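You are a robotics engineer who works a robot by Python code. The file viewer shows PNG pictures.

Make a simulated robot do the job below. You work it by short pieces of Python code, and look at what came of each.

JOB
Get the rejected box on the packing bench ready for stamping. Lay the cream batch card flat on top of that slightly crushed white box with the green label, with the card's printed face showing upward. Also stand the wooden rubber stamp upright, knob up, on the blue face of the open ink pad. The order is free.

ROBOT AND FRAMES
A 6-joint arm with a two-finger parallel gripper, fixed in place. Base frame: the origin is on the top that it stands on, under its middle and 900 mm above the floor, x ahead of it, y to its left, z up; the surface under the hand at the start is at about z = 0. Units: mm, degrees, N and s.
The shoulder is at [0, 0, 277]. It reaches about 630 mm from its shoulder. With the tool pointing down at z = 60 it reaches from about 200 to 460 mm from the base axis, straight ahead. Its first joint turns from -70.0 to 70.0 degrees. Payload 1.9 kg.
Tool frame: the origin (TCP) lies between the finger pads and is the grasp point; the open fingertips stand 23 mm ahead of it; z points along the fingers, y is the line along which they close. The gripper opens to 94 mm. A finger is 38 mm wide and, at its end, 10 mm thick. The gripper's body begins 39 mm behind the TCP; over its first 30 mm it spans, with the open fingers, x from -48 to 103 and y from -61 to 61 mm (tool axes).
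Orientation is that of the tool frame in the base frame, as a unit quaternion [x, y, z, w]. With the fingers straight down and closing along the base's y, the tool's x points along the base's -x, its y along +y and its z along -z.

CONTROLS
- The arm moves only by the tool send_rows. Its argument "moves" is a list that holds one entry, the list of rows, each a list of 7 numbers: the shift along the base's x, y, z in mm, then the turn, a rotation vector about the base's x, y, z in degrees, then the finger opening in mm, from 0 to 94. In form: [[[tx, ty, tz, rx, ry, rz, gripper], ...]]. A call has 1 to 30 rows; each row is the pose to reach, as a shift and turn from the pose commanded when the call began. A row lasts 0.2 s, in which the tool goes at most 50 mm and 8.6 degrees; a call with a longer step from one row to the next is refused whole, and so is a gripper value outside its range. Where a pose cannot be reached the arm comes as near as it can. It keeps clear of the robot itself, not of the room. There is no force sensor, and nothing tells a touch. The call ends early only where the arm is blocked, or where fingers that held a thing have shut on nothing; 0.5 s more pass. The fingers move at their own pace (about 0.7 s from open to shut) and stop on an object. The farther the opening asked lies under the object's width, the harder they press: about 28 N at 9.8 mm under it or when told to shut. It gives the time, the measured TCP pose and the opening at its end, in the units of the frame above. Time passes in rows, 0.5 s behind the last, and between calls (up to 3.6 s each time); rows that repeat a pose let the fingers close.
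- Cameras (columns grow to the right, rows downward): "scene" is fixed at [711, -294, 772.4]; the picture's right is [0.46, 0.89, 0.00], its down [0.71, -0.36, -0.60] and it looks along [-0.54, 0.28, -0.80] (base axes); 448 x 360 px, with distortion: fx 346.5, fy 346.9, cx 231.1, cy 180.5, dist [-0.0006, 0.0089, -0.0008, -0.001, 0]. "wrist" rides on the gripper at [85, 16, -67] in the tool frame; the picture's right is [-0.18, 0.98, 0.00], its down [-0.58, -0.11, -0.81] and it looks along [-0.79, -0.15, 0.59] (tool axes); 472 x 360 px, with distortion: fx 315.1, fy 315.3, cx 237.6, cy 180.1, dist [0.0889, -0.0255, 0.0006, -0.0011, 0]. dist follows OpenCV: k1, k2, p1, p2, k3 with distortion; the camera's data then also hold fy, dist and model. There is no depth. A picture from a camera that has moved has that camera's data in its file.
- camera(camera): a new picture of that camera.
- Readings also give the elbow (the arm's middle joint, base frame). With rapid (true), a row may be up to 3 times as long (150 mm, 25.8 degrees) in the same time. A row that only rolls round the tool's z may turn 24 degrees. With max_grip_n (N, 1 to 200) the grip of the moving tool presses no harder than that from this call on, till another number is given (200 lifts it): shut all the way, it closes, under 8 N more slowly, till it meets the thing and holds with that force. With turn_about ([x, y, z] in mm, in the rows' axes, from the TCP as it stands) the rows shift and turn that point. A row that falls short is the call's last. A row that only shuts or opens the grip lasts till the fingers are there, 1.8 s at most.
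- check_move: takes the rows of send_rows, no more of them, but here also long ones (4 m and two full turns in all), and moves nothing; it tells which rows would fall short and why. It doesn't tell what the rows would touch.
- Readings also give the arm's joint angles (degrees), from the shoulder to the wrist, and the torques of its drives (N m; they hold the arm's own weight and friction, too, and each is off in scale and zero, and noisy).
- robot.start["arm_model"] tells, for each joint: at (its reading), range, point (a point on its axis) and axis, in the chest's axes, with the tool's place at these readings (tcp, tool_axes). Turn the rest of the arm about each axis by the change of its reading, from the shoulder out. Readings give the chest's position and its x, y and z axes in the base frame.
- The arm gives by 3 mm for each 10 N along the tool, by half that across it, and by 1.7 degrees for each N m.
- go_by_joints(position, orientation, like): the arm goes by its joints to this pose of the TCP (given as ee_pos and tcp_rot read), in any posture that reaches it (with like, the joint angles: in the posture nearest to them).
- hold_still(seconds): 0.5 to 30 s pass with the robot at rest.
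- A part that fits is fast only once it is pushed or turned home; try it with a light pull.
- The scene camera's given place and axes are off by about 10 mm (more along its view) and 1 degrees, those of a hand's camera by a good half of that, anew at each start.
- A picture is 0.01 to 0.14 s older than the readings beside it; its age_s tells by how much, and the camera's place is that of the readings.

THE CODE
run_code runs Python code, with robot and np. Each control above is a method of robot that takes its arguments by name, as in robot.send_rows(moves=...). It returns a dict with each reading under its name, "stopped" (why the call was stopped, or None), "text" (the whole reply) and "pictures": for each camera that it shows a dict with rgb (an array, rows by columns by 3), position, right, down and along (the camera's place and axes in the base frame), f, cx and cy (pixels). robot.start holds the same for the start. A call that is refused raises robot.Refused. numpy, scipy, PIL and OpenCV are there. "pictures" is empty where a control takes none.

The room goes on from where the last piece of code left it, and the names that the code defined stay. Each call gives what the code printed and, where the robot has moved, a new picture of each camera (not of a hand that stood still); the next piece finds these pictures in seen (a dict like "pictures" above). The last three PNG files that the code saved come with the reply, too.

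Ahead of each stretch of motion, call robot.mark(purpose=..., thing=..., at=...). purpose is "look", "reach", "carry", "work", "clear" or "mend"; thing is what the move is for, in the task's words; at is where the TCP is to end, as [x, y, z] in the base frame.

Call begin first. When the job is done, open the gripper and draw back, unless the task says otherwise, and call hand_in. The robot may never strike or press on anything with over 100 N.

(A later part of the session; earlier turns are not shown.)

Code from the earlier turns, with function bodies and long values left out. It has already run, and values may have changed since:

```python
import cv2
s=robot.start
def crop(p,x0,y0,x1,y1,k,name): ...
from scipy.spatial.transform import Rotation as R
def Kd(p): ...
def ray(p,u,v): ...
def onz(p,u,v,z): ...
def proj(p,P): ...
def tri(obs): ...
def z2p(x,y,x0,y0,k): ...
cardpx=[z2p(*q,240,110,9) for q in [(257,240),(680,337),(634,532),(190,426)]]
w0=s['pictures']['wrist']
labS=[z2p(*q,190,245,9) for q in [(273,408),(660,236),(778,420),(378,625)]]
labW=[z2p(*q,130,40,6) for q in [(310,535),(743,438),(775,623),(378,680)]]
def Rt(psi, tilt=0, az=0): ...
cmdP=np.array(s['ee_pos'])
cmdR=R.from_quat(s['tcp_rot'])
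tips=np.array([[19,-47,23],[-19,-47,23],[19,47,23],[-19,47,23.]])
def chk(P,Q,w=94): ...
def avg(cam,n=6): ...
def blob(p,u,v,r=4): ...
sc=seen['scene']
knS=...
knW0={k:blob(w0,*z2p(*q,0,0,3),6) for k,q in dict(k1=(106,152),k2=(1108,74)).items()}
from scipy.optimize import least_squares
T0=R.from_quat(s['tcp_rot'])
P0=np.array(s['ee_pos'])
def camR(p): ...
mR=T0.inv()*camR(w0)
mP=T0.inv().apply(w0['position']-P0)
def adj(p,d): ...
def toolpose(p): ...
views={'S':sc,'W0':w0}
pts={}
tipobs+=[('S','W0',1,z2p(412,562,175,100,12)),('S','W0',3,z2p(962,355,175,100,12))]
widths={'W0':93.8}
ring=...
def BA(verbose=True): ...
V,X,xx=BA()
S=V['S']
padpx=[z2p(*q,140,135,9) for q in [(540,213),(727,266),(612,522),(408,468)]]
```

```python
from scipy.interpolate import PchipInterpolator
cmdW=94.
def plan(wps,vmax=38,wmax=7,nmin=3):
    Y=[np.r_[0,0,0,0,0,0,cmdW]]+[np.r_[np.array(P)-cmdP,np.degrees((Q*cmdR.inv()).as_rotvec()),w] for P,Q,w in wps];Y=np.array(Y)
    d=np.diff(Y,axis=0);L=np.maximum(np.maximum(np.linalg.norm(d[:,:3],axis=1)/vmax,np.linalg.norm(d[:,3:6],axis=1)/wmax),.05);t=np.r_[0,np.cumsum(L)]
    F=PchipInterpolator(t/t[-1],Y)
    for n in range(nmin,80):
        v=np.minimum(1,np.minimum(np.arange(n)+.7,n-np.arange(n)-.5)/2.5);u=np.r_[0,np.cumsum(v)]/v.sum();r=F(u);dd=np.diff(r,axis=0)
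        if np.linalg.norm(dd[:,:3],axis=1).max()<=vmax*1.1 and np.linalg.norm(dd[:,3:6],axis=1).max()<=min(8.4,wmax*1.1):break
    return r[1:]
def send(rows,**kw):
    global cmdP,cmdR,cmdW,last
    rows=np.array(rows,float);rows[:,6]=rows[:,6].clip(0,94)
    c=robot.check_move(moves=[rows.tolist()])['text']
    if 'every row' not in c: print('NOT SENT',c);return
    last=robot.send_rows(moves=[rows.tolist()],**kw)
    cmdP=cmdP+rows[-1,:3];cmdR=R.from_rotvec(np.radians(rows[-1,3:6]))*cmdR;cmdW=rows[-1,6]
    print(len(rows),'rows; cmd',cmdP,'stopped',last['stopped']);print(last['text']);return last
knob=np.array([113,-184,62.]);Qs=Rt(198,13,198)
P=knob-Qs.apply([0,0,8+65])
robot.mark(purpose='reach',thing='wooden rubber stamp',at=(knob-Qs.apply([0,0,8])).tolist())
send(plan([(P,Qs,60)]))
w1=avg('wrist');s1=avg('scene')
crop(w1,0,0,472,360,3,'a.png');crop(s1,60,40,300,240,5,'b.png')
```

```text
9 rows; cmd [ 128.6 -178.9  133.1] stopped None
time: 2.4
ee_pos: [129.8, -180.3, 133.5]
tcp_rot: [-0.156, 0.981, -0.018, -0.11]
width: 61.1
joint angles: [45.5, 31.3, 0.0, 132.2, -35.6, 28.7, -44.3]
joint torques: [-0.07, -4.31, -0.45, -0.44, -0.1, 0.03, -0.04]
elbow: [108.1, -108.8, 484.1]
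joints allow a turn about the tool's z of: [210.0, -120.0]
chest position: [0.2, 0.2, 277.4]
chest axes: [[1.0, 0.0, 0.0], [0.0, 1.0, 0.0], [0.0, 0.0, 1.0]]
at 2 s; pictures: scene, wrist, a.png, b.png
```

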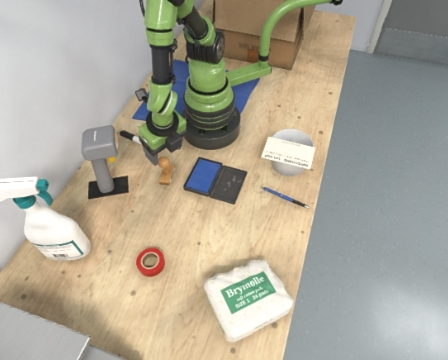

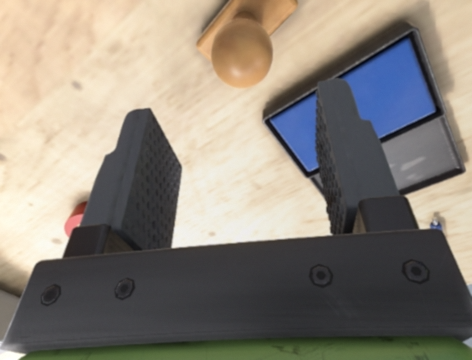

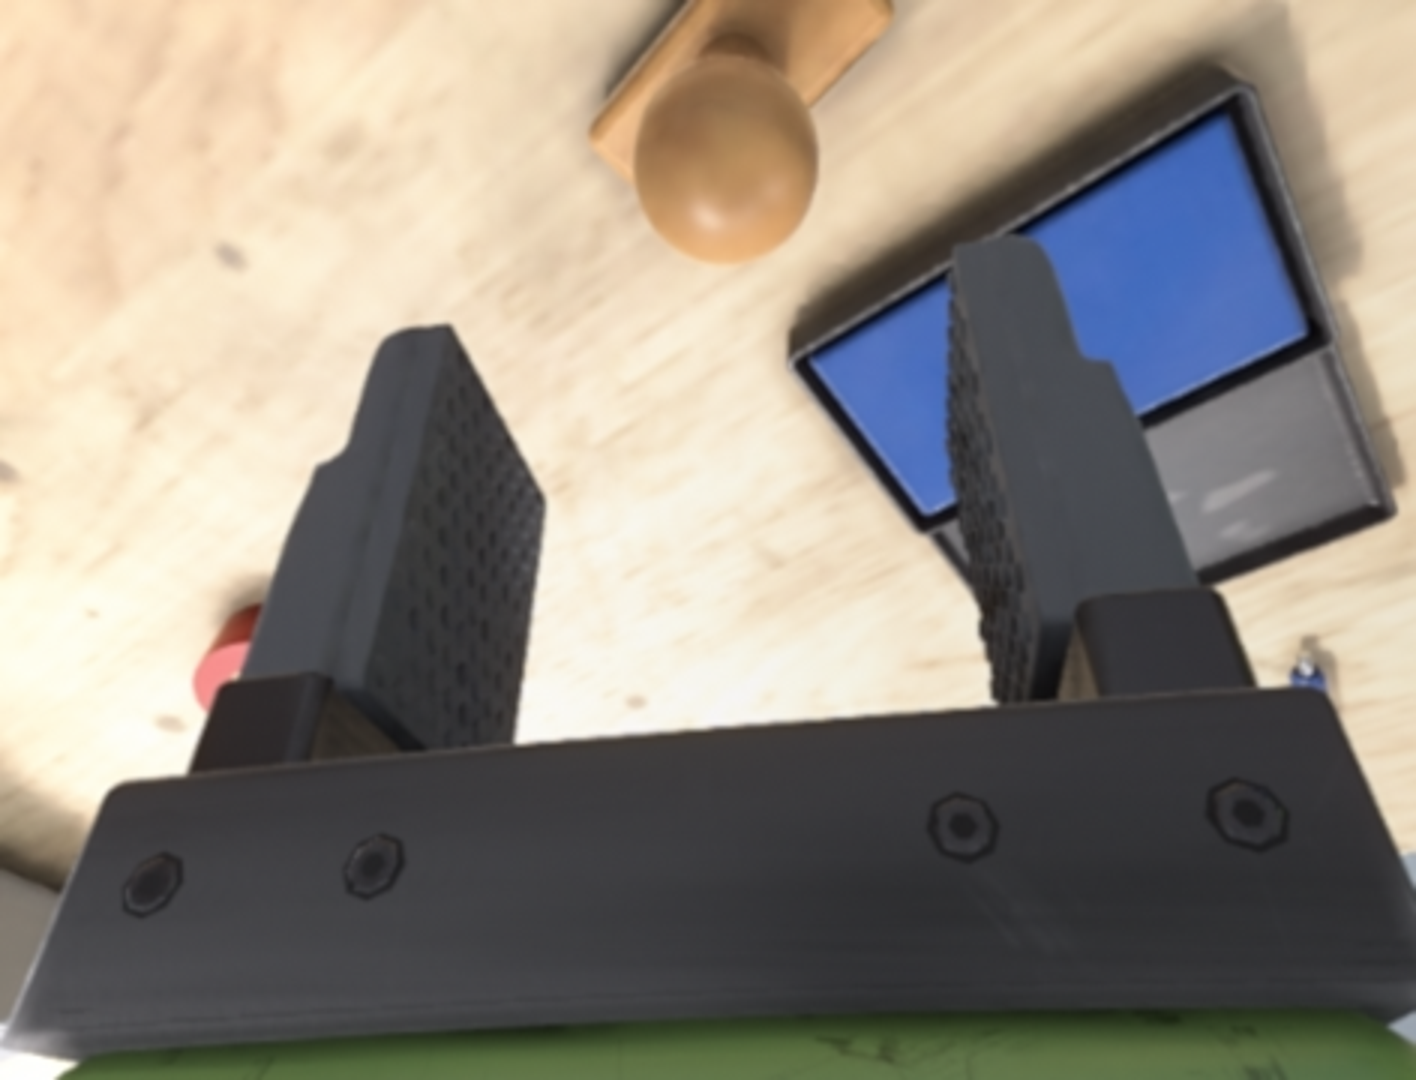

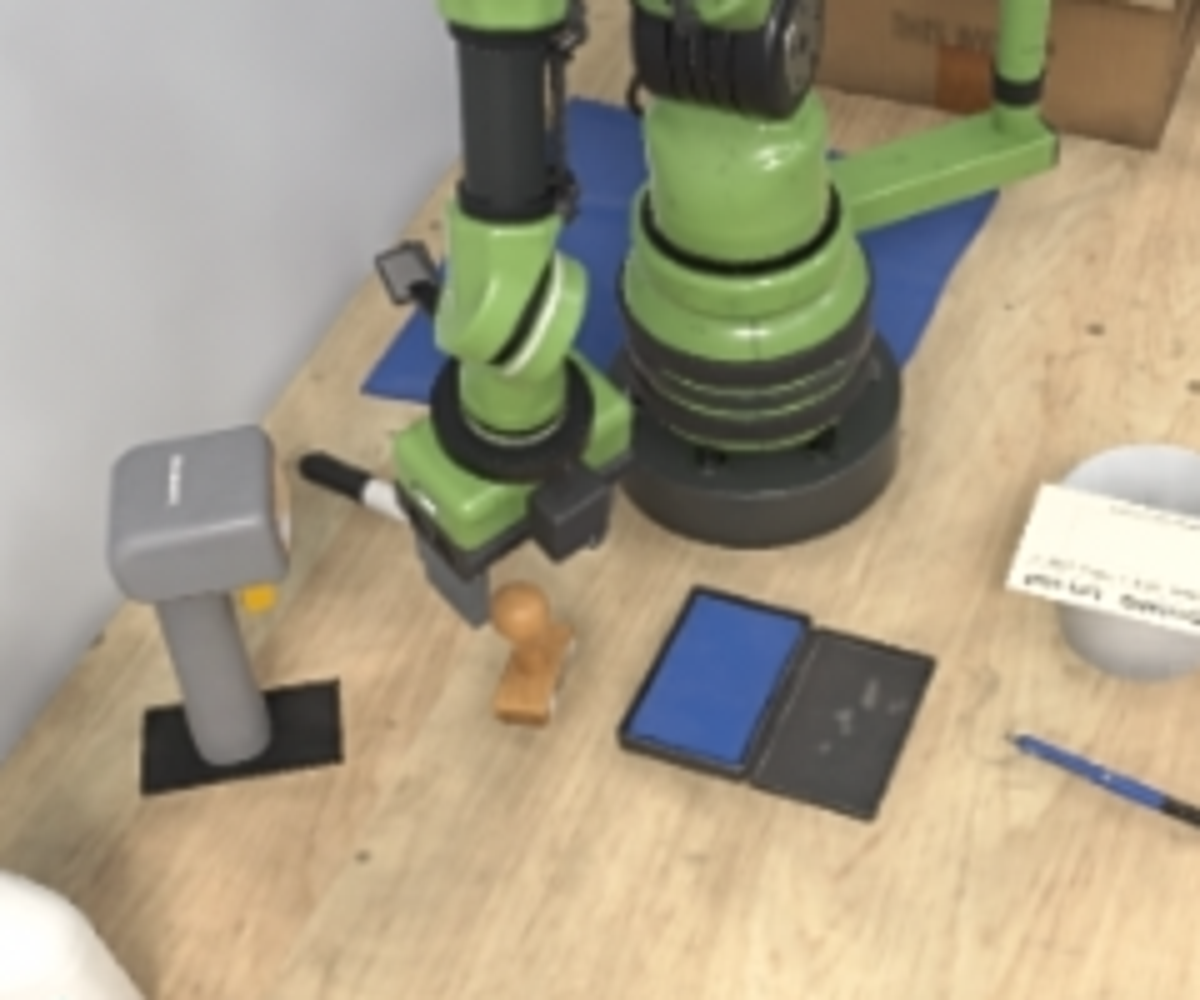

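```python
views['W1']=w1;widths['W1']=61.1
Z3=lambda x,y:z2p(x,y,0,0,3)
for k,q in dict(k4=(231,256),k3=(635,702),k1=(169,722)).items(): pts[k]['obs']['W1']=blob(w1,*Z3(*q),7 if k=='k4' else 5)
# pad corners from edge fits in the scene picture
def edgefit(img,a,b,half=2.5,t0=.12,t1=.88,n=25,sign=0):
    from scipy.ndimage import map_coordinates
    a=np.array(a,float);b=np.array(b,float);d=(b-a)/np.linalg.norm(b-a);nn=np.array([-d[1],d[0]]);out=[]
    for t in np.linspace(t0,t1,n):
        c=a+(b-a)*t;o=np.linspace(-half,half,51);q=c+o[:,None]*nn;v=map_coordinates(img,[q[:,1],q[:,0]],order=3);g=np.gradient(v);g=np.abs(g) if sign==0 else g*sign
        w=np.clip(g-.5*g.max(),0,None);out.append(c+nn*(w@o)/w.sum())
    return np.array(out)
def line(P):
    vx,vy,x,y=cv2.fitLine(np.float32(P),cv2.DIST_HUBER,.3,.01,.01).ravel();return np.cross([x,y,1],[x+vx,y+vy,1]).astype(float)
def quad(img,C,**k):
    L=[line(edgefit(img,C[i],C[(i+1)%4],**k)) for i in range(4)];o=[np.cross(L[i-1],L[i]) for i in range(4)];return [tuple(q[:2]/q[2]) for q in o]
padS=quad(s1['rgb'][...,2]-s1['rgb'][...,0],padpx,half=1.6);print(np.array(padS),np.array(padpx))
for i,q in enumerate([(1227,108),(1309,334),(925,517),(806,359)]): pts['pad%d'%i]=dict(z=None,obs={'S':padS[i],'W1':Z3(*q)},sig=.5)
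# ball centre from its outline
rs=np.array([ray(w1,*Z3(*q)) for q in [(634,160),(818,160),(724,264),(728,54),(660,232),(790,233),(662,86),(795,88)]])
c=np.linalg.lstsq(rs,np.ones(len(rs)),rcond=None)[0];ang=np.arccos(1/np.linalg.norm(c));kc=proj(w1,w1['position']+c*100)[0]
pts['knob']=dict(z=None,obs={'S':z2p(216,243,140,135,9),'W1':tuple(kc)},sig=.5)
tipobs+=[('W1','W1',0,Z3(450,324)),('W1','W1',1,Z3(546,500)),('W1','W1',2,Z3(954,246))]
V,X,xx=BA()
print('ball dia',2*np.sin(ang)*np.linalg.norm(X['knob']-V['W1']['position']))
for z in (14,18):print([onz(V['W1'],*Z3(*q),z) for q in [(590,140),(700,0),(893,15),(810,108)]])
```

```text
[[199.1 157.9]
 [220.7 163.7]
 [206.9 192.7]
 [184.3 186.3]] [[199.6 158.2]
 [220.3 164.1]
 [207.6 192.6]
 [184.9 186.6]]
k1 [ 379.3 -363.7   -0.1] {'S': [0.1, -0.0], 'W0': [-0.1, 0.0], 'W1': [0.1, 0.1]}
k2 [422.6  48.4  -0. ] {'S': [-0.1, 0.1], 'W0': [0.1, 0.0]}
k3 [ 335.9 -188.6    0. ] {'S': [-0.0, 0.0], 'W1': [0.0, -0.0]}
k4 [ 177.8 -302.8    0.1] {'S': [0.0, 0.1], 'W1': [0.0, -0.0]}
lab0 [ 481.4 -200.4   65.5] {'S': [0.1, -0.0], 'W0': [-0.1, -0.0]}
lab1 [ 482.  -100.6   53.3] {'S': [-0.0, 0.0], 'W0': [0.0, 0.0]}
lab2 [ 533.8 -100.9   62.1] {'S': [0.0, -0.0], 'W0': [-0.0, -0.0]}
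lab3 [ 533.3 -200.9   64.7] {'S': [-0.0, 0.0], 'W0': [0.0, 0.0]}
pad0 [106.1 -84.6  14.3] {'S': [-0.1, 0.1], 'W1': [0.0, 0.0]}
pad1 [151.5 -40.9  13.2] {'S': [-0.4, 0.4], 'W1': [0.1, 0.0]}
pad2 [ 221.1 -112.8   12.8] {'S': [0.1, -0.1], 'W1': [-0.1, -0.0]}
pad3 [ 175.7 -156.6   12.7] {'S': [0.4, -0.2], 'W1': [-0.1, -0.0]}
knob [ 113.3 -184.3   61.5] {'S': [-0.1, 0.0], 'W1': [0.0, 0.0]}
tip W0 W0 0 [0.2 0. ]
tip W0 W0 1 [-0.1 -0.1]
tip W0 W0 2 [-0.4 -0.5]
tip W0 W0 3 [-0.1  0.9]
tip S W0 1 [ 0.1 -0.3]
tip S W0 3 [-0.1  0. ]
tip W1 W1 0 [0.1 0.1]
tip W1 W1 1 [-0.2 -0.4]
tip W1 W1 2 [0.4 0. ]
cost 7.925885483736073 scene [1.1, 1.77, 21.96, -0.84, -0.04, -0.1] wrist [-0.59, -1.27, -7.54, -0.25, -0.22, 0.13] [88.2 18.1 22.7  0.9]
ball dia 31.292510126353694
[array([ 130.1, -213. ,   14. ]), array([ 101. , -192.7,   14. ]), array([  98.3, -155.1,   14. ]), array([ 116.9, -167.6,   14. ])]
[array([ 128.7, -212.5,   18. ]), array([ 100.1, -192.6,   18. ]), array([  97.5, -155.7,   18. ]), array([ 115.8, -168. ,   18. ])]
at 2 s; pictures: none, as the robot has not moved
```

```python
knob=X['knob'].copy();padC=np.mean([X['pad%d'%i] for i in range(4)],0)
P=knob-Qs.apply([0,0,8])+[-.6,.7,0]
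robot.mark(purpose='reach',thing='wooden rubber stamp',at=P.tolist())
rows=plan([(P,Qs,50)],vmax=25);rows=np.vstack([rows,np.r_[rows[-1,:6],0]])
send(rows,max_grip_n=15)
w2=avg('wrist');s2=avg('scene')
crop(w2,0,0,472,360,3,'a.png');crop(s2,110,100,260,220,8,'b.png')
```

```text
5 rows; cmd [ 114.4 -183.    69.3] stopped None
time: 4.6
ee_pos: [114.4, -182.1, 69.6]
tcp_rot: [-0.156, 0.981, -0.018, -0.111]
width: 30.4
joint angles: [48.7, 47.0, 0.0, 133.5, -72.7, 14.6, -1.4]
joint torques: [-0.37, -5.1, -0.41, 0.18, 0.13, 0.17, -0.14]
elbow: [133.6, -155.8, 433.7]
joints allow a turn about the tool's z of: [170.0, -170.0]
chest position: [0.2, 0.2, 277.4]
chest axes: [[1.0, 0.0, 0.0], [0.0, 1.0, 0.0], [0.0, 0.0, 1.0]]
at 5 s; pictures: scene, wrist, a.png, b.png
```

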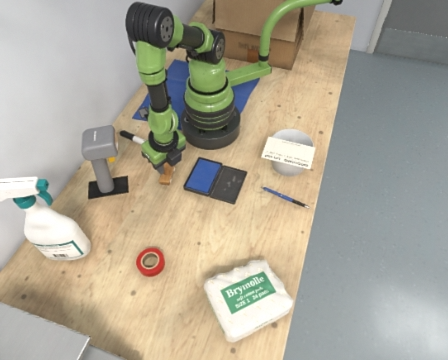

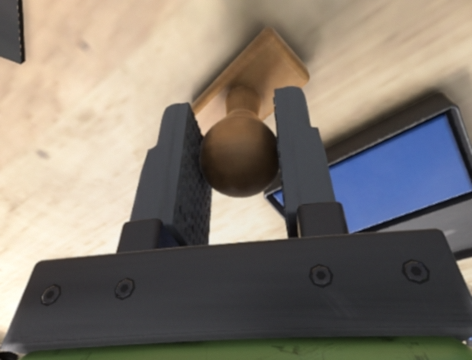

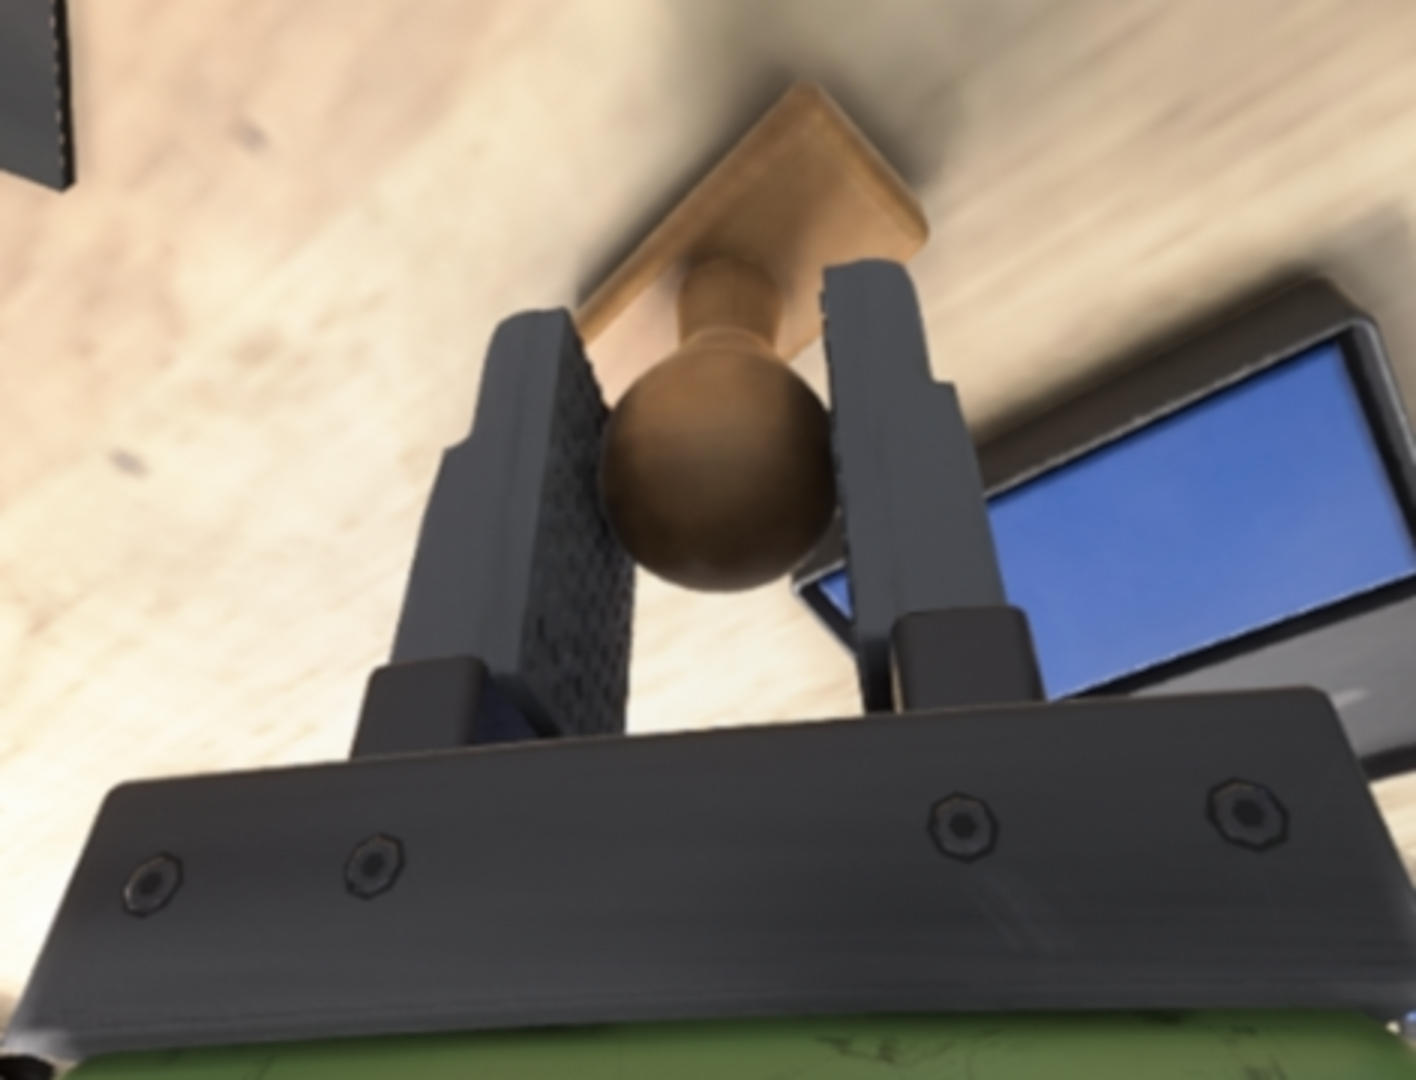

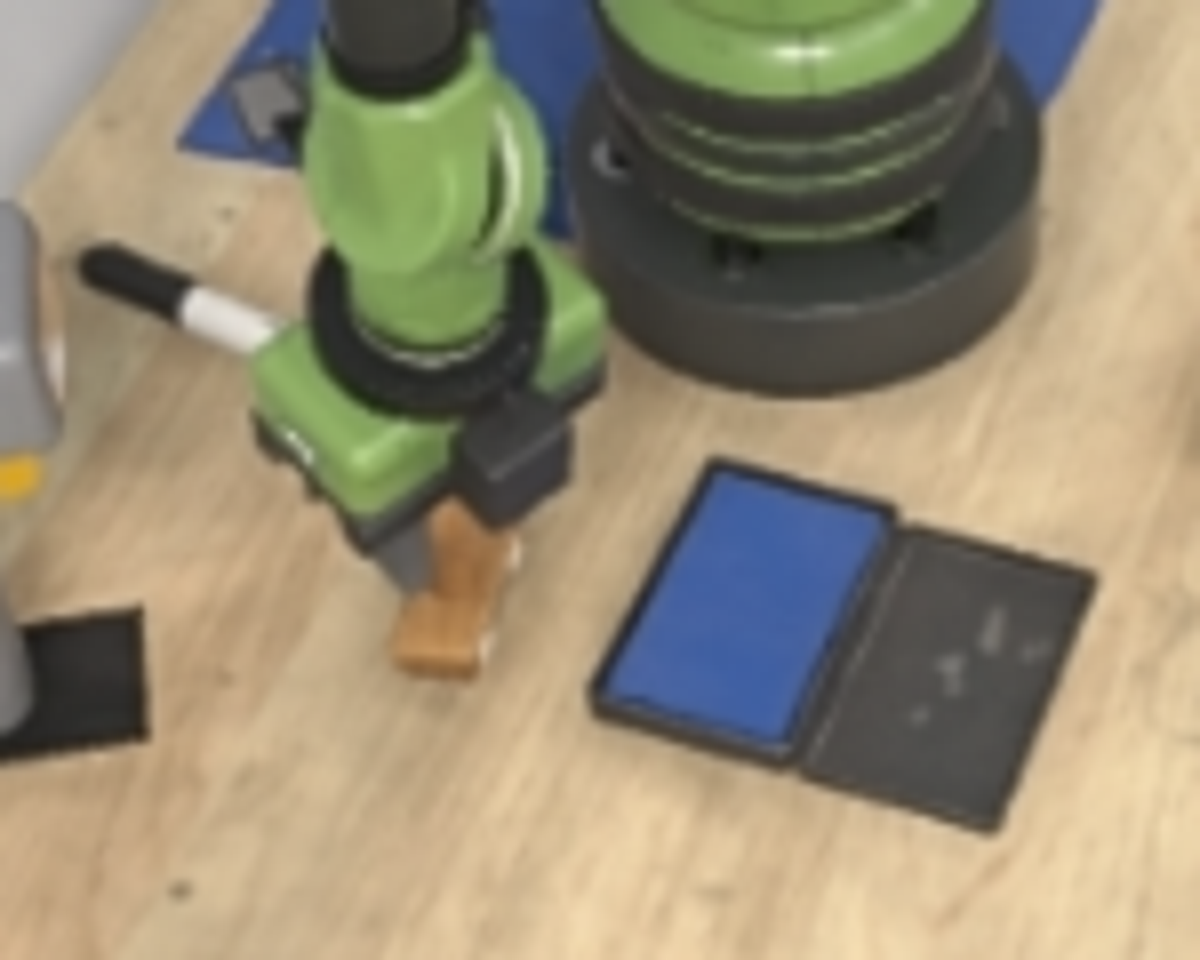

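```python
am=s['arm_model'];q0=np.array(am['at']);AP=np.array(am['point']);AA=np.array(am['axis']);chest=np.array(s['chest position']);JI=[0,1,3,4,5,6]
def fk(q):
    Rm=np.eye(3);t=np.zeros(3)
    for i in JI:
        r=R.from_rotvec(AA[i]/np.linalg.norm(AA[i])*np.radians(q[i]-q0[i])).as_matrix();t=t+Rm@(AP[i]-r@AP[i]);Rm=Rm@r
    return Rm@np.array(am['tcp'])+t+chest,R.from_matrix(Rm@np.array(am['tool_axes']).T)
def ik(P,Q,q):
    def f(x):
        qq=np.zeros(7);qq[JI]=x;p,r=fk(qq);return np.r_[p-P,np.degrees((r*Q.inv()).as_rotvec())*3]
    o=least_squares(f,np.array(q)[JI]);qq=np.zeros(7);qq[JI]=o.x;return qq,np.linalg.norm(o.fun)
def jpath(rows,q=None,P0=None,R0=None):
    q=np.array(last['joint angles']) if q is None else q;P0=cmdP if P0 is None else P0;R0=cmdR if R0 is None else R0
    for r in rows:
        q,e=ik(P0+r[:3],R.from_rotvec(np.radians(r[3:6]))*R0,q);print(P0+r[:3],q[JI],round(e,1),round(r[6]))
    return q
print(fk(last['joint angles'])[0])
views['W2']=w2;widths['W2']=30.4
pts['k4']['obs']['W2']=blob(w2,*Z3(127,462),8)
pts['pad0']['obs']['W2']=Z3(1337,339);pts['pad3']['obs']['W2']=Z3(813,585)
V,X,xx=BA(False);print([X['pad%d'%i] for i in range(4)])
padC=np.mean([X['pad%d'%i] for i in range(4)],0)
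Pg=np.array(last['ee_pos']);Qp=Rt(188,13,188)
Pp=padC+[1.5,-1.5,61.5]-Qp.apply([0,0,8]);print(Pp)
rows=plan([(cmdP+[2,3,28],Qs,0),((cmdP+Pp)/2*[1,1,0]+[0,0,112],Rt(193,13,193),0),(Pp+[0,0,16],Qp,0),(Pp+[0,0,3],Qp,0)],vmax=24)
rows=np.vstack([rows,rows[-1]+[0,0,-3.2,0,0,0,0]])
jpath(rows)
```

```text
[ 115.2 -182.4   69.8]
cost 10.686419147908536 scene [1.01, 1.67, 20.28, -0.87, -0.02, -0.12] wrist [-0.62, -1.45, -8.04, -0.37, -0.21, 0.12] [88.5 18.1 22.7  1. ]
[array([106.6, -84.5,  13.3]), array([151.9, -40.9,  13.1]), array([ 221.6, -112.8,   12.8]), array([ 175.9, -156.9,   13.4])]
[ 167.3 -100.    82.5]
[ 114.5 -182.8   76.4] [ 48.8  45.3 133.8 -67.2  15.5  -7.4] 0.0 0
[ 115.5 -181.4   91.5] [ 48.4  41.4 134.5 -56.7  17.4 -18.9] 0.0 0
[ 120.1 -174.3  103.1] [ 46.4  38.4 135.3 -49.2  19.4 -25. ] 0.0 0
[ 132.1 -155.4  110.2] [ 41.   36.3 136.2 -41.8  21.1 -25.4] 0.0 0
[ 144.2 -136.2  111.8] [ 35.4  35.9 136.5 -36.3  22.  -23.1] 0.0 0
[ 158.1 -114.4  107.9] [ 29.   36.9 136.1 -31.3  21.9 -19. ] 0.0 0
[ 167.  -100.4  100.1] [ 25.   39.1 135.3 -28.8  20.7 -15.1] 0.0 0
[ 167.3 -100.    90.4] [ 24.9  41.6 135.1 -31.2  18.3 -11.2] 0.0 0
[ 167.3 -100.    85.5] [ 24.9  42.9 134.9 -32.7  17.2  -9. ] 0.0 0
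[ 167.3 -100.    82.3] [ 24.9  43.7 134.8 -33.9  16.5  -7.4] 0.0 0
at 5 s; pictures: none, as the robot has not moved
```

```python
robot.mark(purpose='carry',thing='wooden rubber stamp',at=Pp.tolist())
send(rows)
w3=avg('wrist');s3=avg('scene')
crop(w3,0,0,472,360,3,'a.png');crop(s3,130,100,280,220,8,'b.png')
```

```text
10 rows; cmd [ 167.3 -100.    82.3] stopped None
time: 7.1
ee_pos: [166.8, -97.0, 83.1]
tcp_rot: [-0.069, 0.991, -0.007, -0.113]
width: 30.3
joint angles: [24.6, 43.4, 0.0, 135.0, -33.0, 16.7, -8.1]
joint torques: [-0.52, -4.58, -0.41, 0.11, 0.02, 0.08, -0.1]
elbow: [176.2, -81.1, 449.0]
joints allow a turn about the tool's z of: [180.0, -160.0]
chest position: [0.2, 0.2, 277.4]
chest axes: [[1.0, 0.0, 0.0], [0.0, 1.0, 0.0], [0.0, 0.0, 1.0]]
at 7 s; pictures: scene, wrist, a.png, b.png
```

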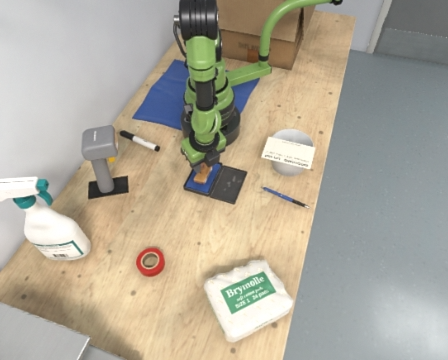

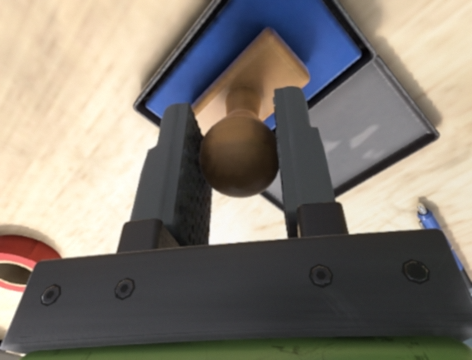

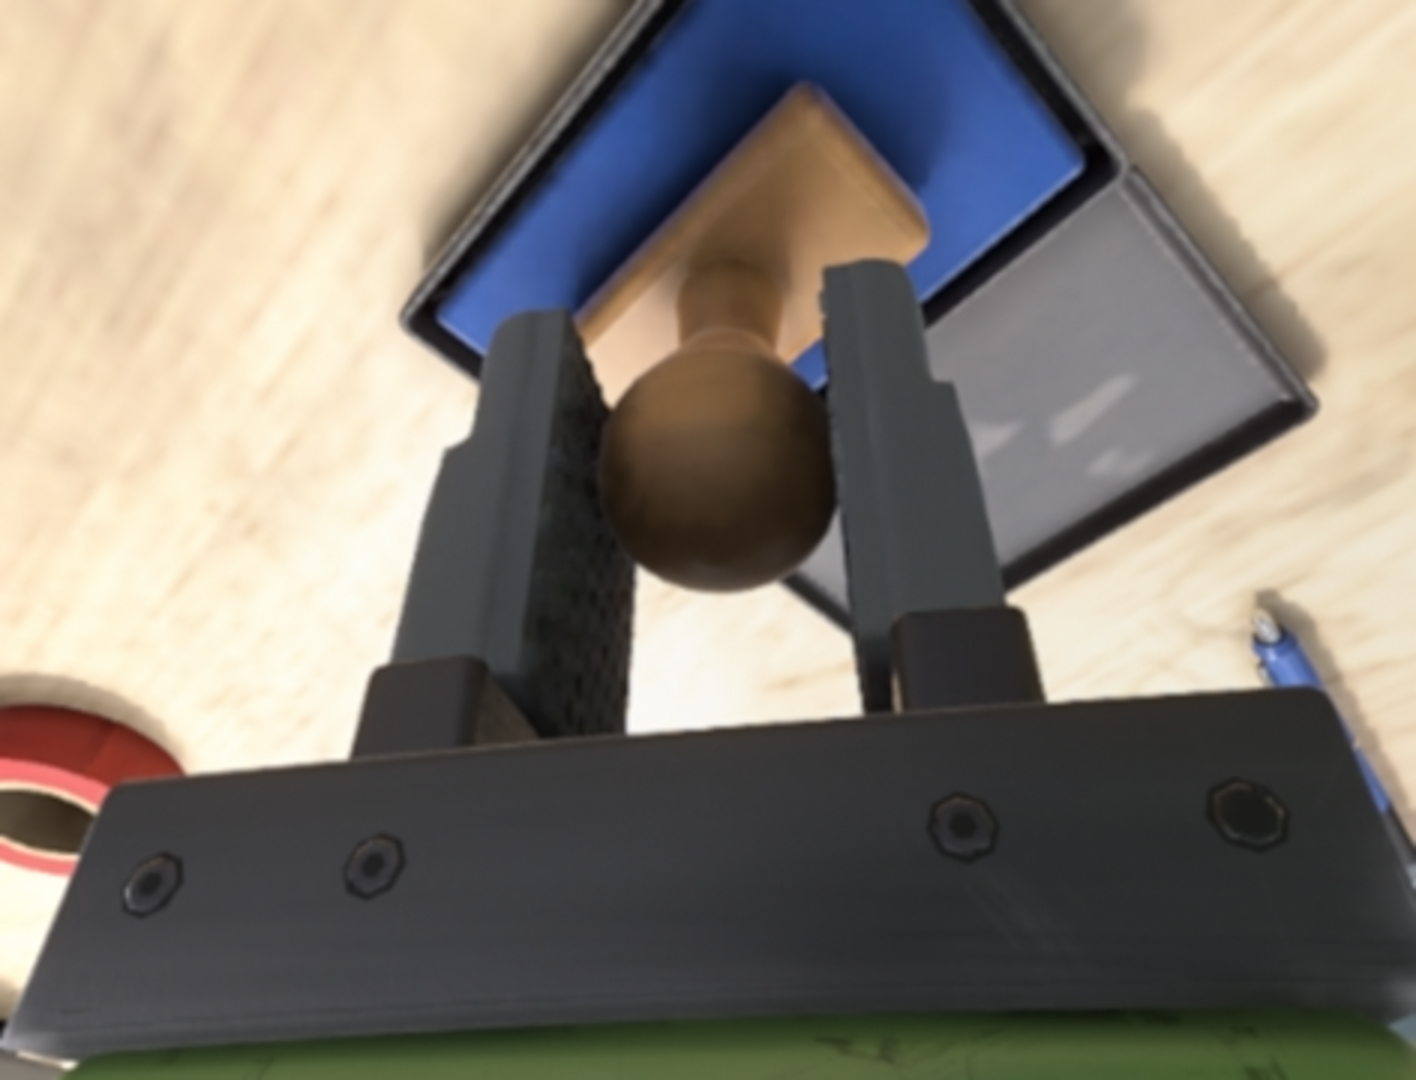

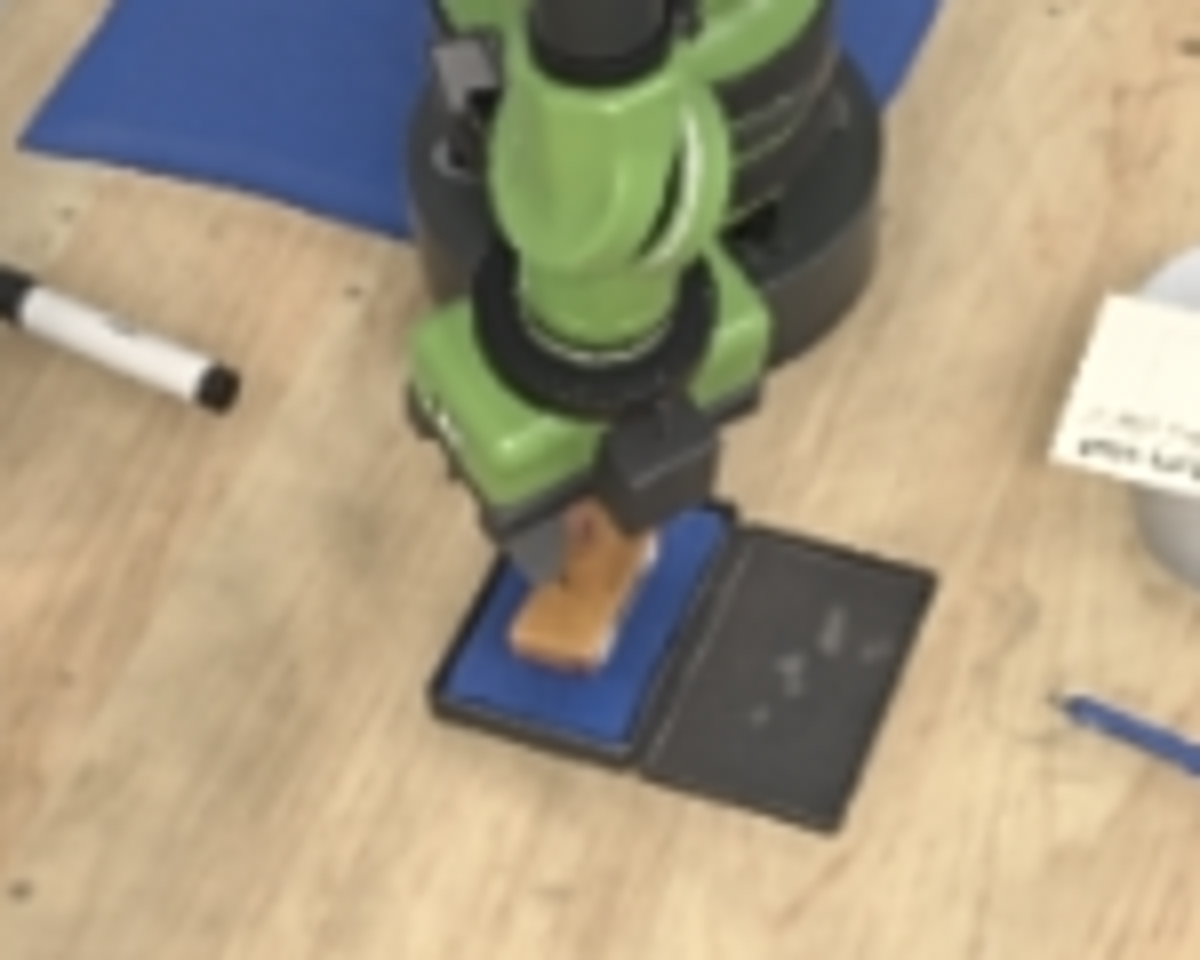

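```python
views['W3']=w3;widths['W3']=30.3
pts['pad1']['obs']['W3']=Z3(1090,166);pts['pad3']['obs']['W3']=Z3(433,317)
V,X,xx=BA(False);print([X['pad%d'%i] for i in range(4)]);S=V['S']
sA=dict(s1);sA['rgb']=(s1['rgb']+s2['rgb']+s3['rgb'])/3
cardS=quad(sA['rgb'].mean(2),cardpx,half=2);print(np.array(cardS))
rim=[z2p(*q,240,110,9) for q in [(296,245),(330,207),(380,180),(450,169),(520,178),(580,205),(630,250),(660,300),(667,328)]]
def circ(P):
    P=np.array(P)[:,:2];c=np.linalg.lstsq(np.c_[2*P,np.ones(len(P))],(P**2).sum(1),rcond=None)[0];return c[:2],np.sqrt(c[2]+c[:2]@c[:2])
for z in (65,75,85,95):
    c=np.array([onz(S,*q,z) for q in cardS]);print(z,c.mean(0),[round(np.linalg.norm(c[i]-c[(i+1)%4]),1) for i in range(4)],np.degrees(np.arctan2(*(c[1]-c[0]+c[2]-c[3])[1::-1])),circ([onz(S,*q,z) for q in rim]))
bot=[z2p(*q,240,110,9) for q in [(300,520),(330,560),(380,588),(440,598),(500,590),(545,565),(572,530)]]
for z in(0,10):print(circ([onz(S,*q,z) for q in bot]))
print('box top',[onz(S,*z2p(*q,190,245,9),z) for q,z in [((130,350),63),((680,135),52),((925,510),63),((360,850),63)]])
crop(sA,250,118,325,185,14,'a.png');crop(sA,190,245,310,355,9,'b.png')
```

```text
cost 15.229617945249034 scene [0.94, 1.27, 20.34, -0.89, -0.02, -0.13] wrist [-0.49, -1.07, -8.44, -0.3, -0.25, 0.06] [88.4 18.2 22.5  1.1]
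[array([106.3, -84.2,  13. ]), array([151.2, -41.5,  14. ]), array([ 221.4, -112.7,   12.6]), array([ 176.3, -156.4,   11.9])]
[[267.9 136. ]
 [315.4 147. ]
 [310.2 167.3]
 [260.3 157. ]]
65 [232.8 120.3  65. ] [np.float64(130.3), np.float64(72.9), np.float64(129.8), np.float64(78.9)] 46.44902248713351 (array([213.8, 144.1]), np.float64(56.86072153868441))
75 [239.6 114.4  75. ] [np.float64(128.4), np.float64(71.9), np.float64(128.0), np.float64(77.7)] 46.44902248713349 (array([220.9, 137.9]), np.float64(56.03717068228048))
85 [246.4 108.5  85. ] [np.float64(126.5), np.float64(70.8), np.float64(126.1), np.float64(76.6)] 46.44902248713349 (array([227.9, 131.6]), np.float64(55.21361982587514))
95 [253.2 102.6  95. ] [np.float64(124.6), np.float64(69.8), np.float64(124.2), np.float64(75.4)] 46.44902248713351 (array([235. , 125.4]), np.float64(54.390068969472466))
(array([224.9, 133.4]), np.float64(45.15854901915519))
(array([231.2, 127.8]), np.float64(44.56076588325663))
box top [array([ 454.6, -223.4,   63. ]), array([462.6, -83.2,  52. ]), array([566.4, -82.6,  63. ]), array([ 572. , -224.4,   63. ])]
at 7 s; pictures: a.png, b.png
```

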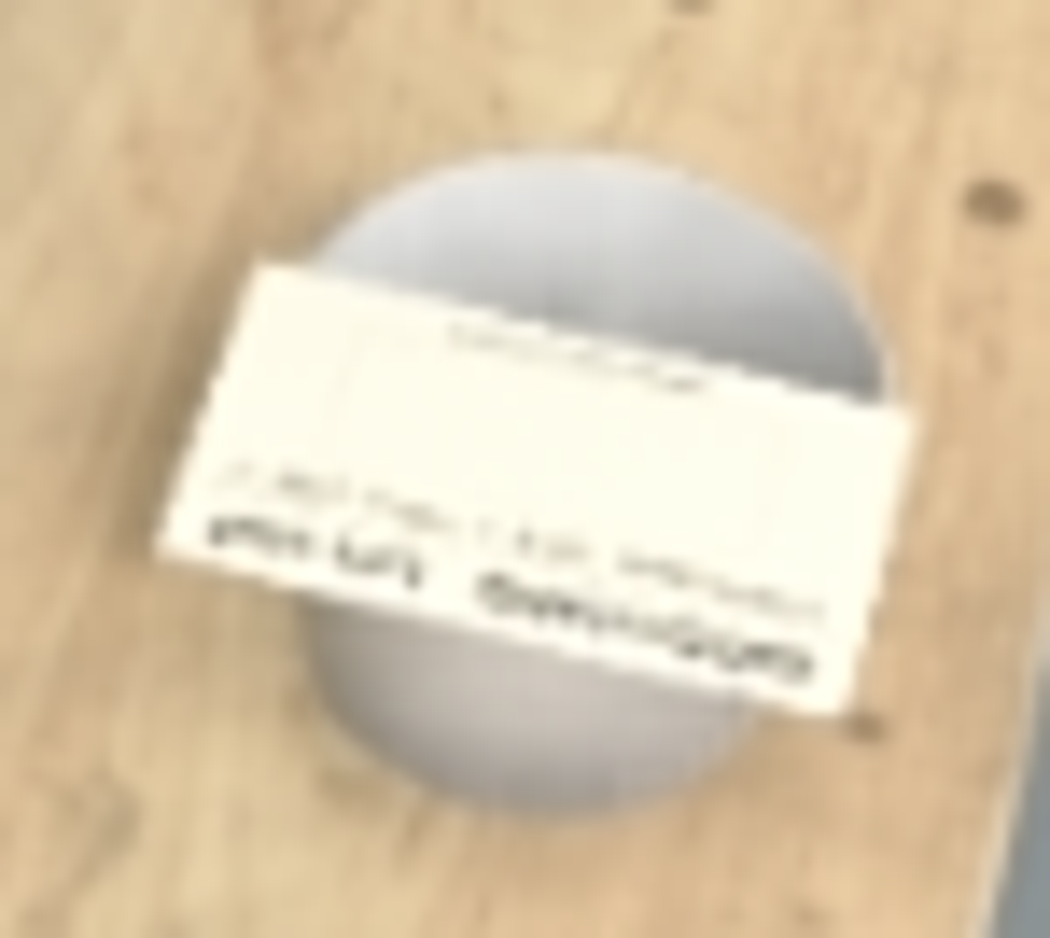

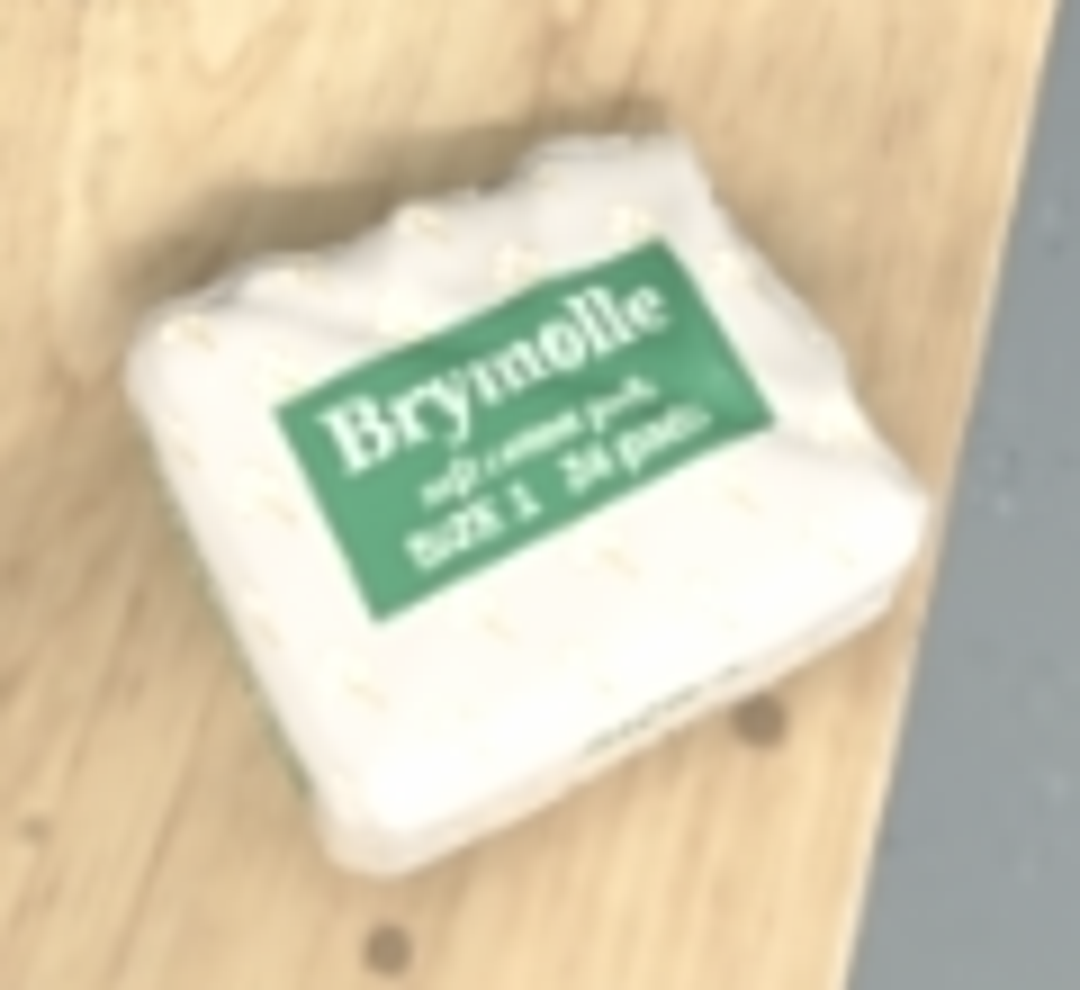

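```python
crop(sA,220,0,360,100,8,'a.png')
for nm,q in dict(bracket=(264,68),ring=(264,58),bend=(268,25),top=(295,3),end=(337,1)).items():
    print(nm,[onz(S,*q,z).round(0).tolist() for z in (50,100,200,250,300,350,400,450)])
D=lambda a:np.array([np.cos(np.radians(a)),np.sin(np.radians(a)),0])
def cardpose(C,az,th,off,d):
    Q=Rt(az,th,az);return np.array(C)-off*D(az)-[0,0,d]-Q.apply([-18.5,0,22.7]),Q
for th in (40,48):
    Pc,Qc=cardpose([246,109,83],225.5,th,30,7)
    print(th,Pc,chk(Pc,Qc));q,e=ik(Pc,Qc,[-30,60,0,50,0,110,0]);print(q,e)
    for az in (290,293,296,300):
        Pb,Qb=cardpose([509,-154,73],az,th,30,7);print(az,Pb,np.linalg.norm(Pb-Qb.apply([0,0,167])-chest).round(0),ik(Pb,Qb,q+[25,20,0,-20,30,-30,0])[0],chk(Pb,Qb))
```

```text
bracket [[-124.0, 255.0, 50.0], [-65.0, 217.0, 100.0], [52.0, 140.0, 200.0], [110.0, 101.0, 250.0], [169.0, 63.0, 300.0], [227.0, 24.0, 350.0], [286.0, -14.0, 400.0], [344.0, -53.0, 450.0]]
ring [[-172.0, 283.0, 50.0], [-110.0, 243.0, 100.0], [14.0, 162.0, 200.0], [76.0, 121.0, 250.0], [138.0, 81.0, 300.0], [200.0, 40.0, 350.0], [262.0, -0.0, 400.0], [323.0, -41.0, 450.0]]
bend [[-345.0, 401.0, 50.0], [-271.0, 352.0, 100.0], [-122.0, 255.0, 200.0], [-48.0, 206.0, 250.0], [26.0, 157.0, 300.0], [100.0, 108.0, 350.0], [174.0, 59.0, 400.0], [248.0, 10.0, 450.0]]
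top [[-437.0, 582.0, 50.0], [-356.0, 521.0, 100.0], [-195.0, 397.0, 200.0], [-114.0, 336.0, 250.0], [-33.0, 274.0, 300.0], [47.0, 212.0, 350.0], [128.0, 151.0, 400.0], [209.0, 89.0, 450.0]]
end [[-373.0, 744.0, 50.0], [-297.0, 671.0, 100.0], [-144.0, 525.0, 200.0], [-68.0, 451.0, 250.0], [8.0, 378.0, 300.0], [84.0, 305.0, 350.0], [160.0, 232.0, 400.0], [236.0, 159.0, 450.0]]
40 [267.3 130.7 105.3] every row is in reach
[-31.2  65.    0.   71.8 -39.6  99.  -40.2] 1.6434976560805852e-13
290 [ 498.6 -125.4   95.3] 466.0 [   3.1   91.3    0.    12.3  -62.1   75.9 -120.3] would fall short: row 1 (row 1: the arm is stretched; short by 5.0 mm and 1.0 degrees; no clear posture reaches the last pose from here; it does with the tool turned by [4.0, -11.0, 10.0] degrees about the base axes)
293 [ 497.1 -126.    95.3] 459.0 [   3.4   97.7    0.    -2.1  -61.4   81.6 -130.6] every row is in reach
296 [ 495.7 -126.7   95.3] 453.0 [   3.9  102.     0.   -11.7  -60.5   84.3 -137.9] every row is in reach
300 [ 493.8 -127.7   95.3] 445.0 [   4.5  105.8    0.   -20.   -58.7   85.7 -145.2] every row is in reach
48 [270.2 133.6 104.9] every row is in reach
[-31.9  72.2   0.   59.4 -49.6 117.5 -49.7] 2.929927654499e-12
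290 [ 497.2 -121.6   94.9] 460.0 [   0.7   98.8    0.     0.1  -71.5   81.4 -120.5] every row is in reach
293 [ 495.5 -122.3   94.9] 452.0 [   1.1  104.2    0.   -11.9  -70.2   83.9 -129.1] every row is in reach
296 [ 493.9 -123.    94.9] 445.0 [   1.5  107.7    0.   -19.6  -68.6   84.5 -135.1] every row is in reach
300 [ 491.8 -124.1   94.9] 436.0 [   2.3  111.3    0.   -27.4  -66.    84.4 -141.6] every row is in reach
at 7 s; pictures: scene, wrist, a.png
```

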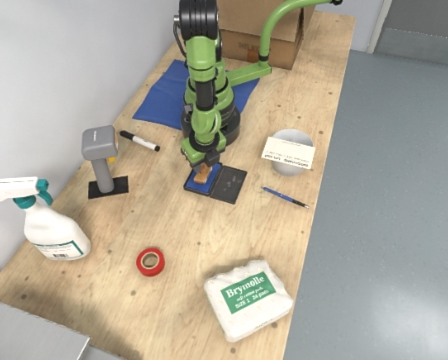

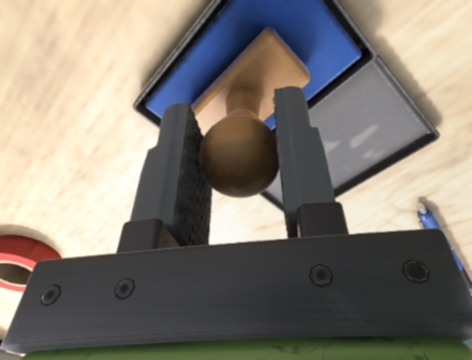

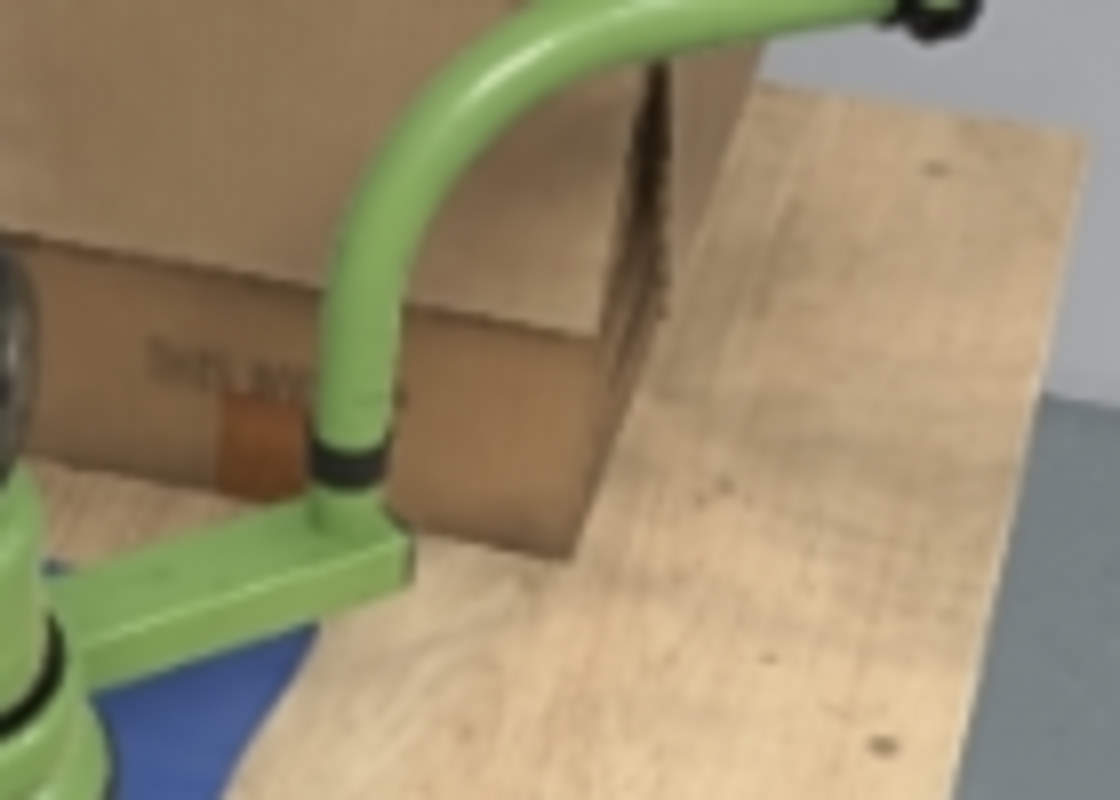

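```python
def ony(p,u,v,y):
    r=ray(p,u,v);o=np.array(p['position']);return o+r*(y-o[1])/r[1]
masts=[np.array([ony(S,*q,y) for q,y in zip([(264,58),(268,25),(280,10),(295,3),(316,2),(337,1)],np.linspace(175,ye,6))]) for ye in (175,130,230)]
print(masts[0])
def dense(P,n=12):return np.vstack([np.linspace(a,b,n) for a,b in zip(P[:-1],P[1:])])
def skel(q):
    Rm=np.eye(3);t=np.zeros(3);o=[]
    for i in JI:
        o.append(Rm@AP[i]+t+chest)
        r=R.from_rotvec(AA[i]/np.linalg.norm(AA[i])*np.radians(q[i]-q0[i])).as_matrix();t=t+Rm@(AP[i]-r@AP[i]);Rm=Rm@r
    return np.array(o+[fk(q)[0]])
from scipy.spatial.distance import cdist
def jpath(rows,q=None):
    q=np.array(last['joint angles']) if q is None else q
    for r in rows:
        Q=R.from_rotvec(np.radians(r[3:6]))*cmdR;q,e=ik(cmdP+r[:3],Q,q)
        print(cmdP+r[:3],q[JI],round(e,1),round(r[6]),'mast',[round(cdist(dense(skel(q)),dense(m)).min()) for m in masts],'tipz',round((cmdP+r[:3]+Q.apply(tips))[:,2].min()))
    return q
Ppre,Qc=cardpose([246,109,83],225.5,48,20,-50)
Pup=cmdP-Qp.apply([0,0,50])
rows=plan([(Pup,Qp,60),([255,-10,175],Rt(205,32,205),80),(Ppre,Qc,92)])
jpath(rows)
```

```text
[[ -6.3 175.  183.6]
 [ -1.3 175.  281.6]
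 [ 43.4 175.  340.6]
 [ 96.  175.  380.2]
 [162.7 175.  412. ]
 [219.4 175.  438.9]]
[168.6 -99.9  92.2] [ 24.8  41.2 134.8 -30.2  19.1 -12.4] 0.0 13 mast [175, 167, 175] tipz 65
[172.9 -99.4 115. ] [ 24.2  35.7 134.  -24.9  25.9 -21. ] 0.0 43 mast [175, 167, 175] tipz 88
[182.1 -97.2 136.1] [ 22.7  31.3 131.4 -22.6  34.  -26.8] 0.0 63 mast [175, 167, 175] tipz 109
[199.5 -85.5 150.7] [ 17.4  30.6 125.6 -23.9  44.7 -28.9] 0.0 69 mast [175, 167, 175] tipz 123
[221.5 -65.1 162.7] [ 10.   32.6 117.  -27.2  58.3 -31.1] 0.0 73 mast [175, 167, 175] tipz 134
[241.9 -40.  171.1] [  2.7  36.5 107.4 -31.3  71.9 -34.4] 0.0 77 mast [175, 146, 175] tipz 142
[254.1 -14.6 174.9] [ -3.6  40.4  99.9 -35.   82.6 -37.6] 0.0 79 mast [161, 122, 175] tipz 145
[257.4  10.  174.9] [ -9.2  43.3  95.5 -37.4  89.2 -39.2] 0.0 83 mast [139, 101, 175] tipz 145
[259.9  37.3 174.2] [-15.   46.7  90.4 -40.1  96.3 -41.3] 0.0 86 mast [115, 80, 175] tipz 144
[261.8  67.2 172. ] [-20.9  50.8  84.1 -43.4 104.1 -44.1] 0.0 88 mast [93, 62, 157] tipz 142
[262.9  99.3 167.6] [-26.9  55.9  75.9 -47.7 113.2 -48.2] 0.0 90 mast [75, 50, 132] tipz 138
[263.1 119.6 163.6] [-30.4  59.6  69.8 -51.1 119.6 -51.6] 0.0 92 mast [69, 51, 118] tipz 134
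[263.2 126.5 161.9] [-31.5  61.   67.5 -52.5 121.9 -53. ] 0.0 92 mast [68, 54, 114] tipz 132
at 7 s; pictures: none, as the robot has not moved
```

```python
print(robot.check_move(moves=[rows.tolist()])['text'])
for dz in (20,40,60,80,120,160):
    P=Ppre+[0,0,dz];q,e=ik(P,Qc,[-31,60,0,67,-52,120,-53]);print(dz,q[JI],[round(cdist(dense(skel(q)),dense(m)).min()) for m in masts],chk(P,Qc))
for q in ([-39,45,0,70,0,70,-40],[-50,35,0,70,0,70,-40],[-60,45,0,70,0,70,-40],[-65,55,0,70,0,70,-40]):
    P,Q=fk(q);print(q,[round(cdist(dense(skel(q)),dense(m)).min()) for m in masts],chk(P,Q))
```

```text
every row is in reach
20 [-31.5  58.3  67.4 -55.3 126.5 -56.3] [62, 44, 112] every row is in reach
40 [-31.5  55.8  66.7 -58.8 131.7 -60.2] [56, 36, 111] every row is in reach
60 [-31.5  53.6  65.4 -63.2 137.9 -65.2] [50, 31, 111] every row is in reach
80 [-31.5  51.7  63.6 -69.1 145.3 -71.6] [43, 25, 112] every row is in reach
120 [ -31.5   48.8   58.   -97.2  175.3 -100.7] [35, 13, 115] would fall short: row 1 (row 1: the arm would meet the robot's body; short by 21.0 mm and 3.0 degrees; no clear posture reaches the last pose from here; it does with the tool turned by [11.0, -11.0, 0.0] degrees about the base axes)
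160 [ -31.7   41.8   60.6 -102.8  180.  -106.5] [38, 11, 126] would fall short: row 1 (row 1: the arm would meet the robot's body; short by 44.0 mm and 7.0 degrees; no clear posture reaches the last pose from here; it does with the tool turned by [21.0, -21.0, 0.0] degrees about the base axes)
[-39, 45, 0, 70, 0, 70, -40] [6, 13, 83] every row is in reach
[-50, 35, 0, 70, 0, 70, -40] [59, 69, 70] every row is in reach
[-60, 45, 0, 70, 0, 70, -40] [48, 39, 37] every row is in reach
[-65, 55, 0, 70, 0, 70, -40] [15, 13, 21] every row is in reach
at 7 s; pictures: scene, wrist
```

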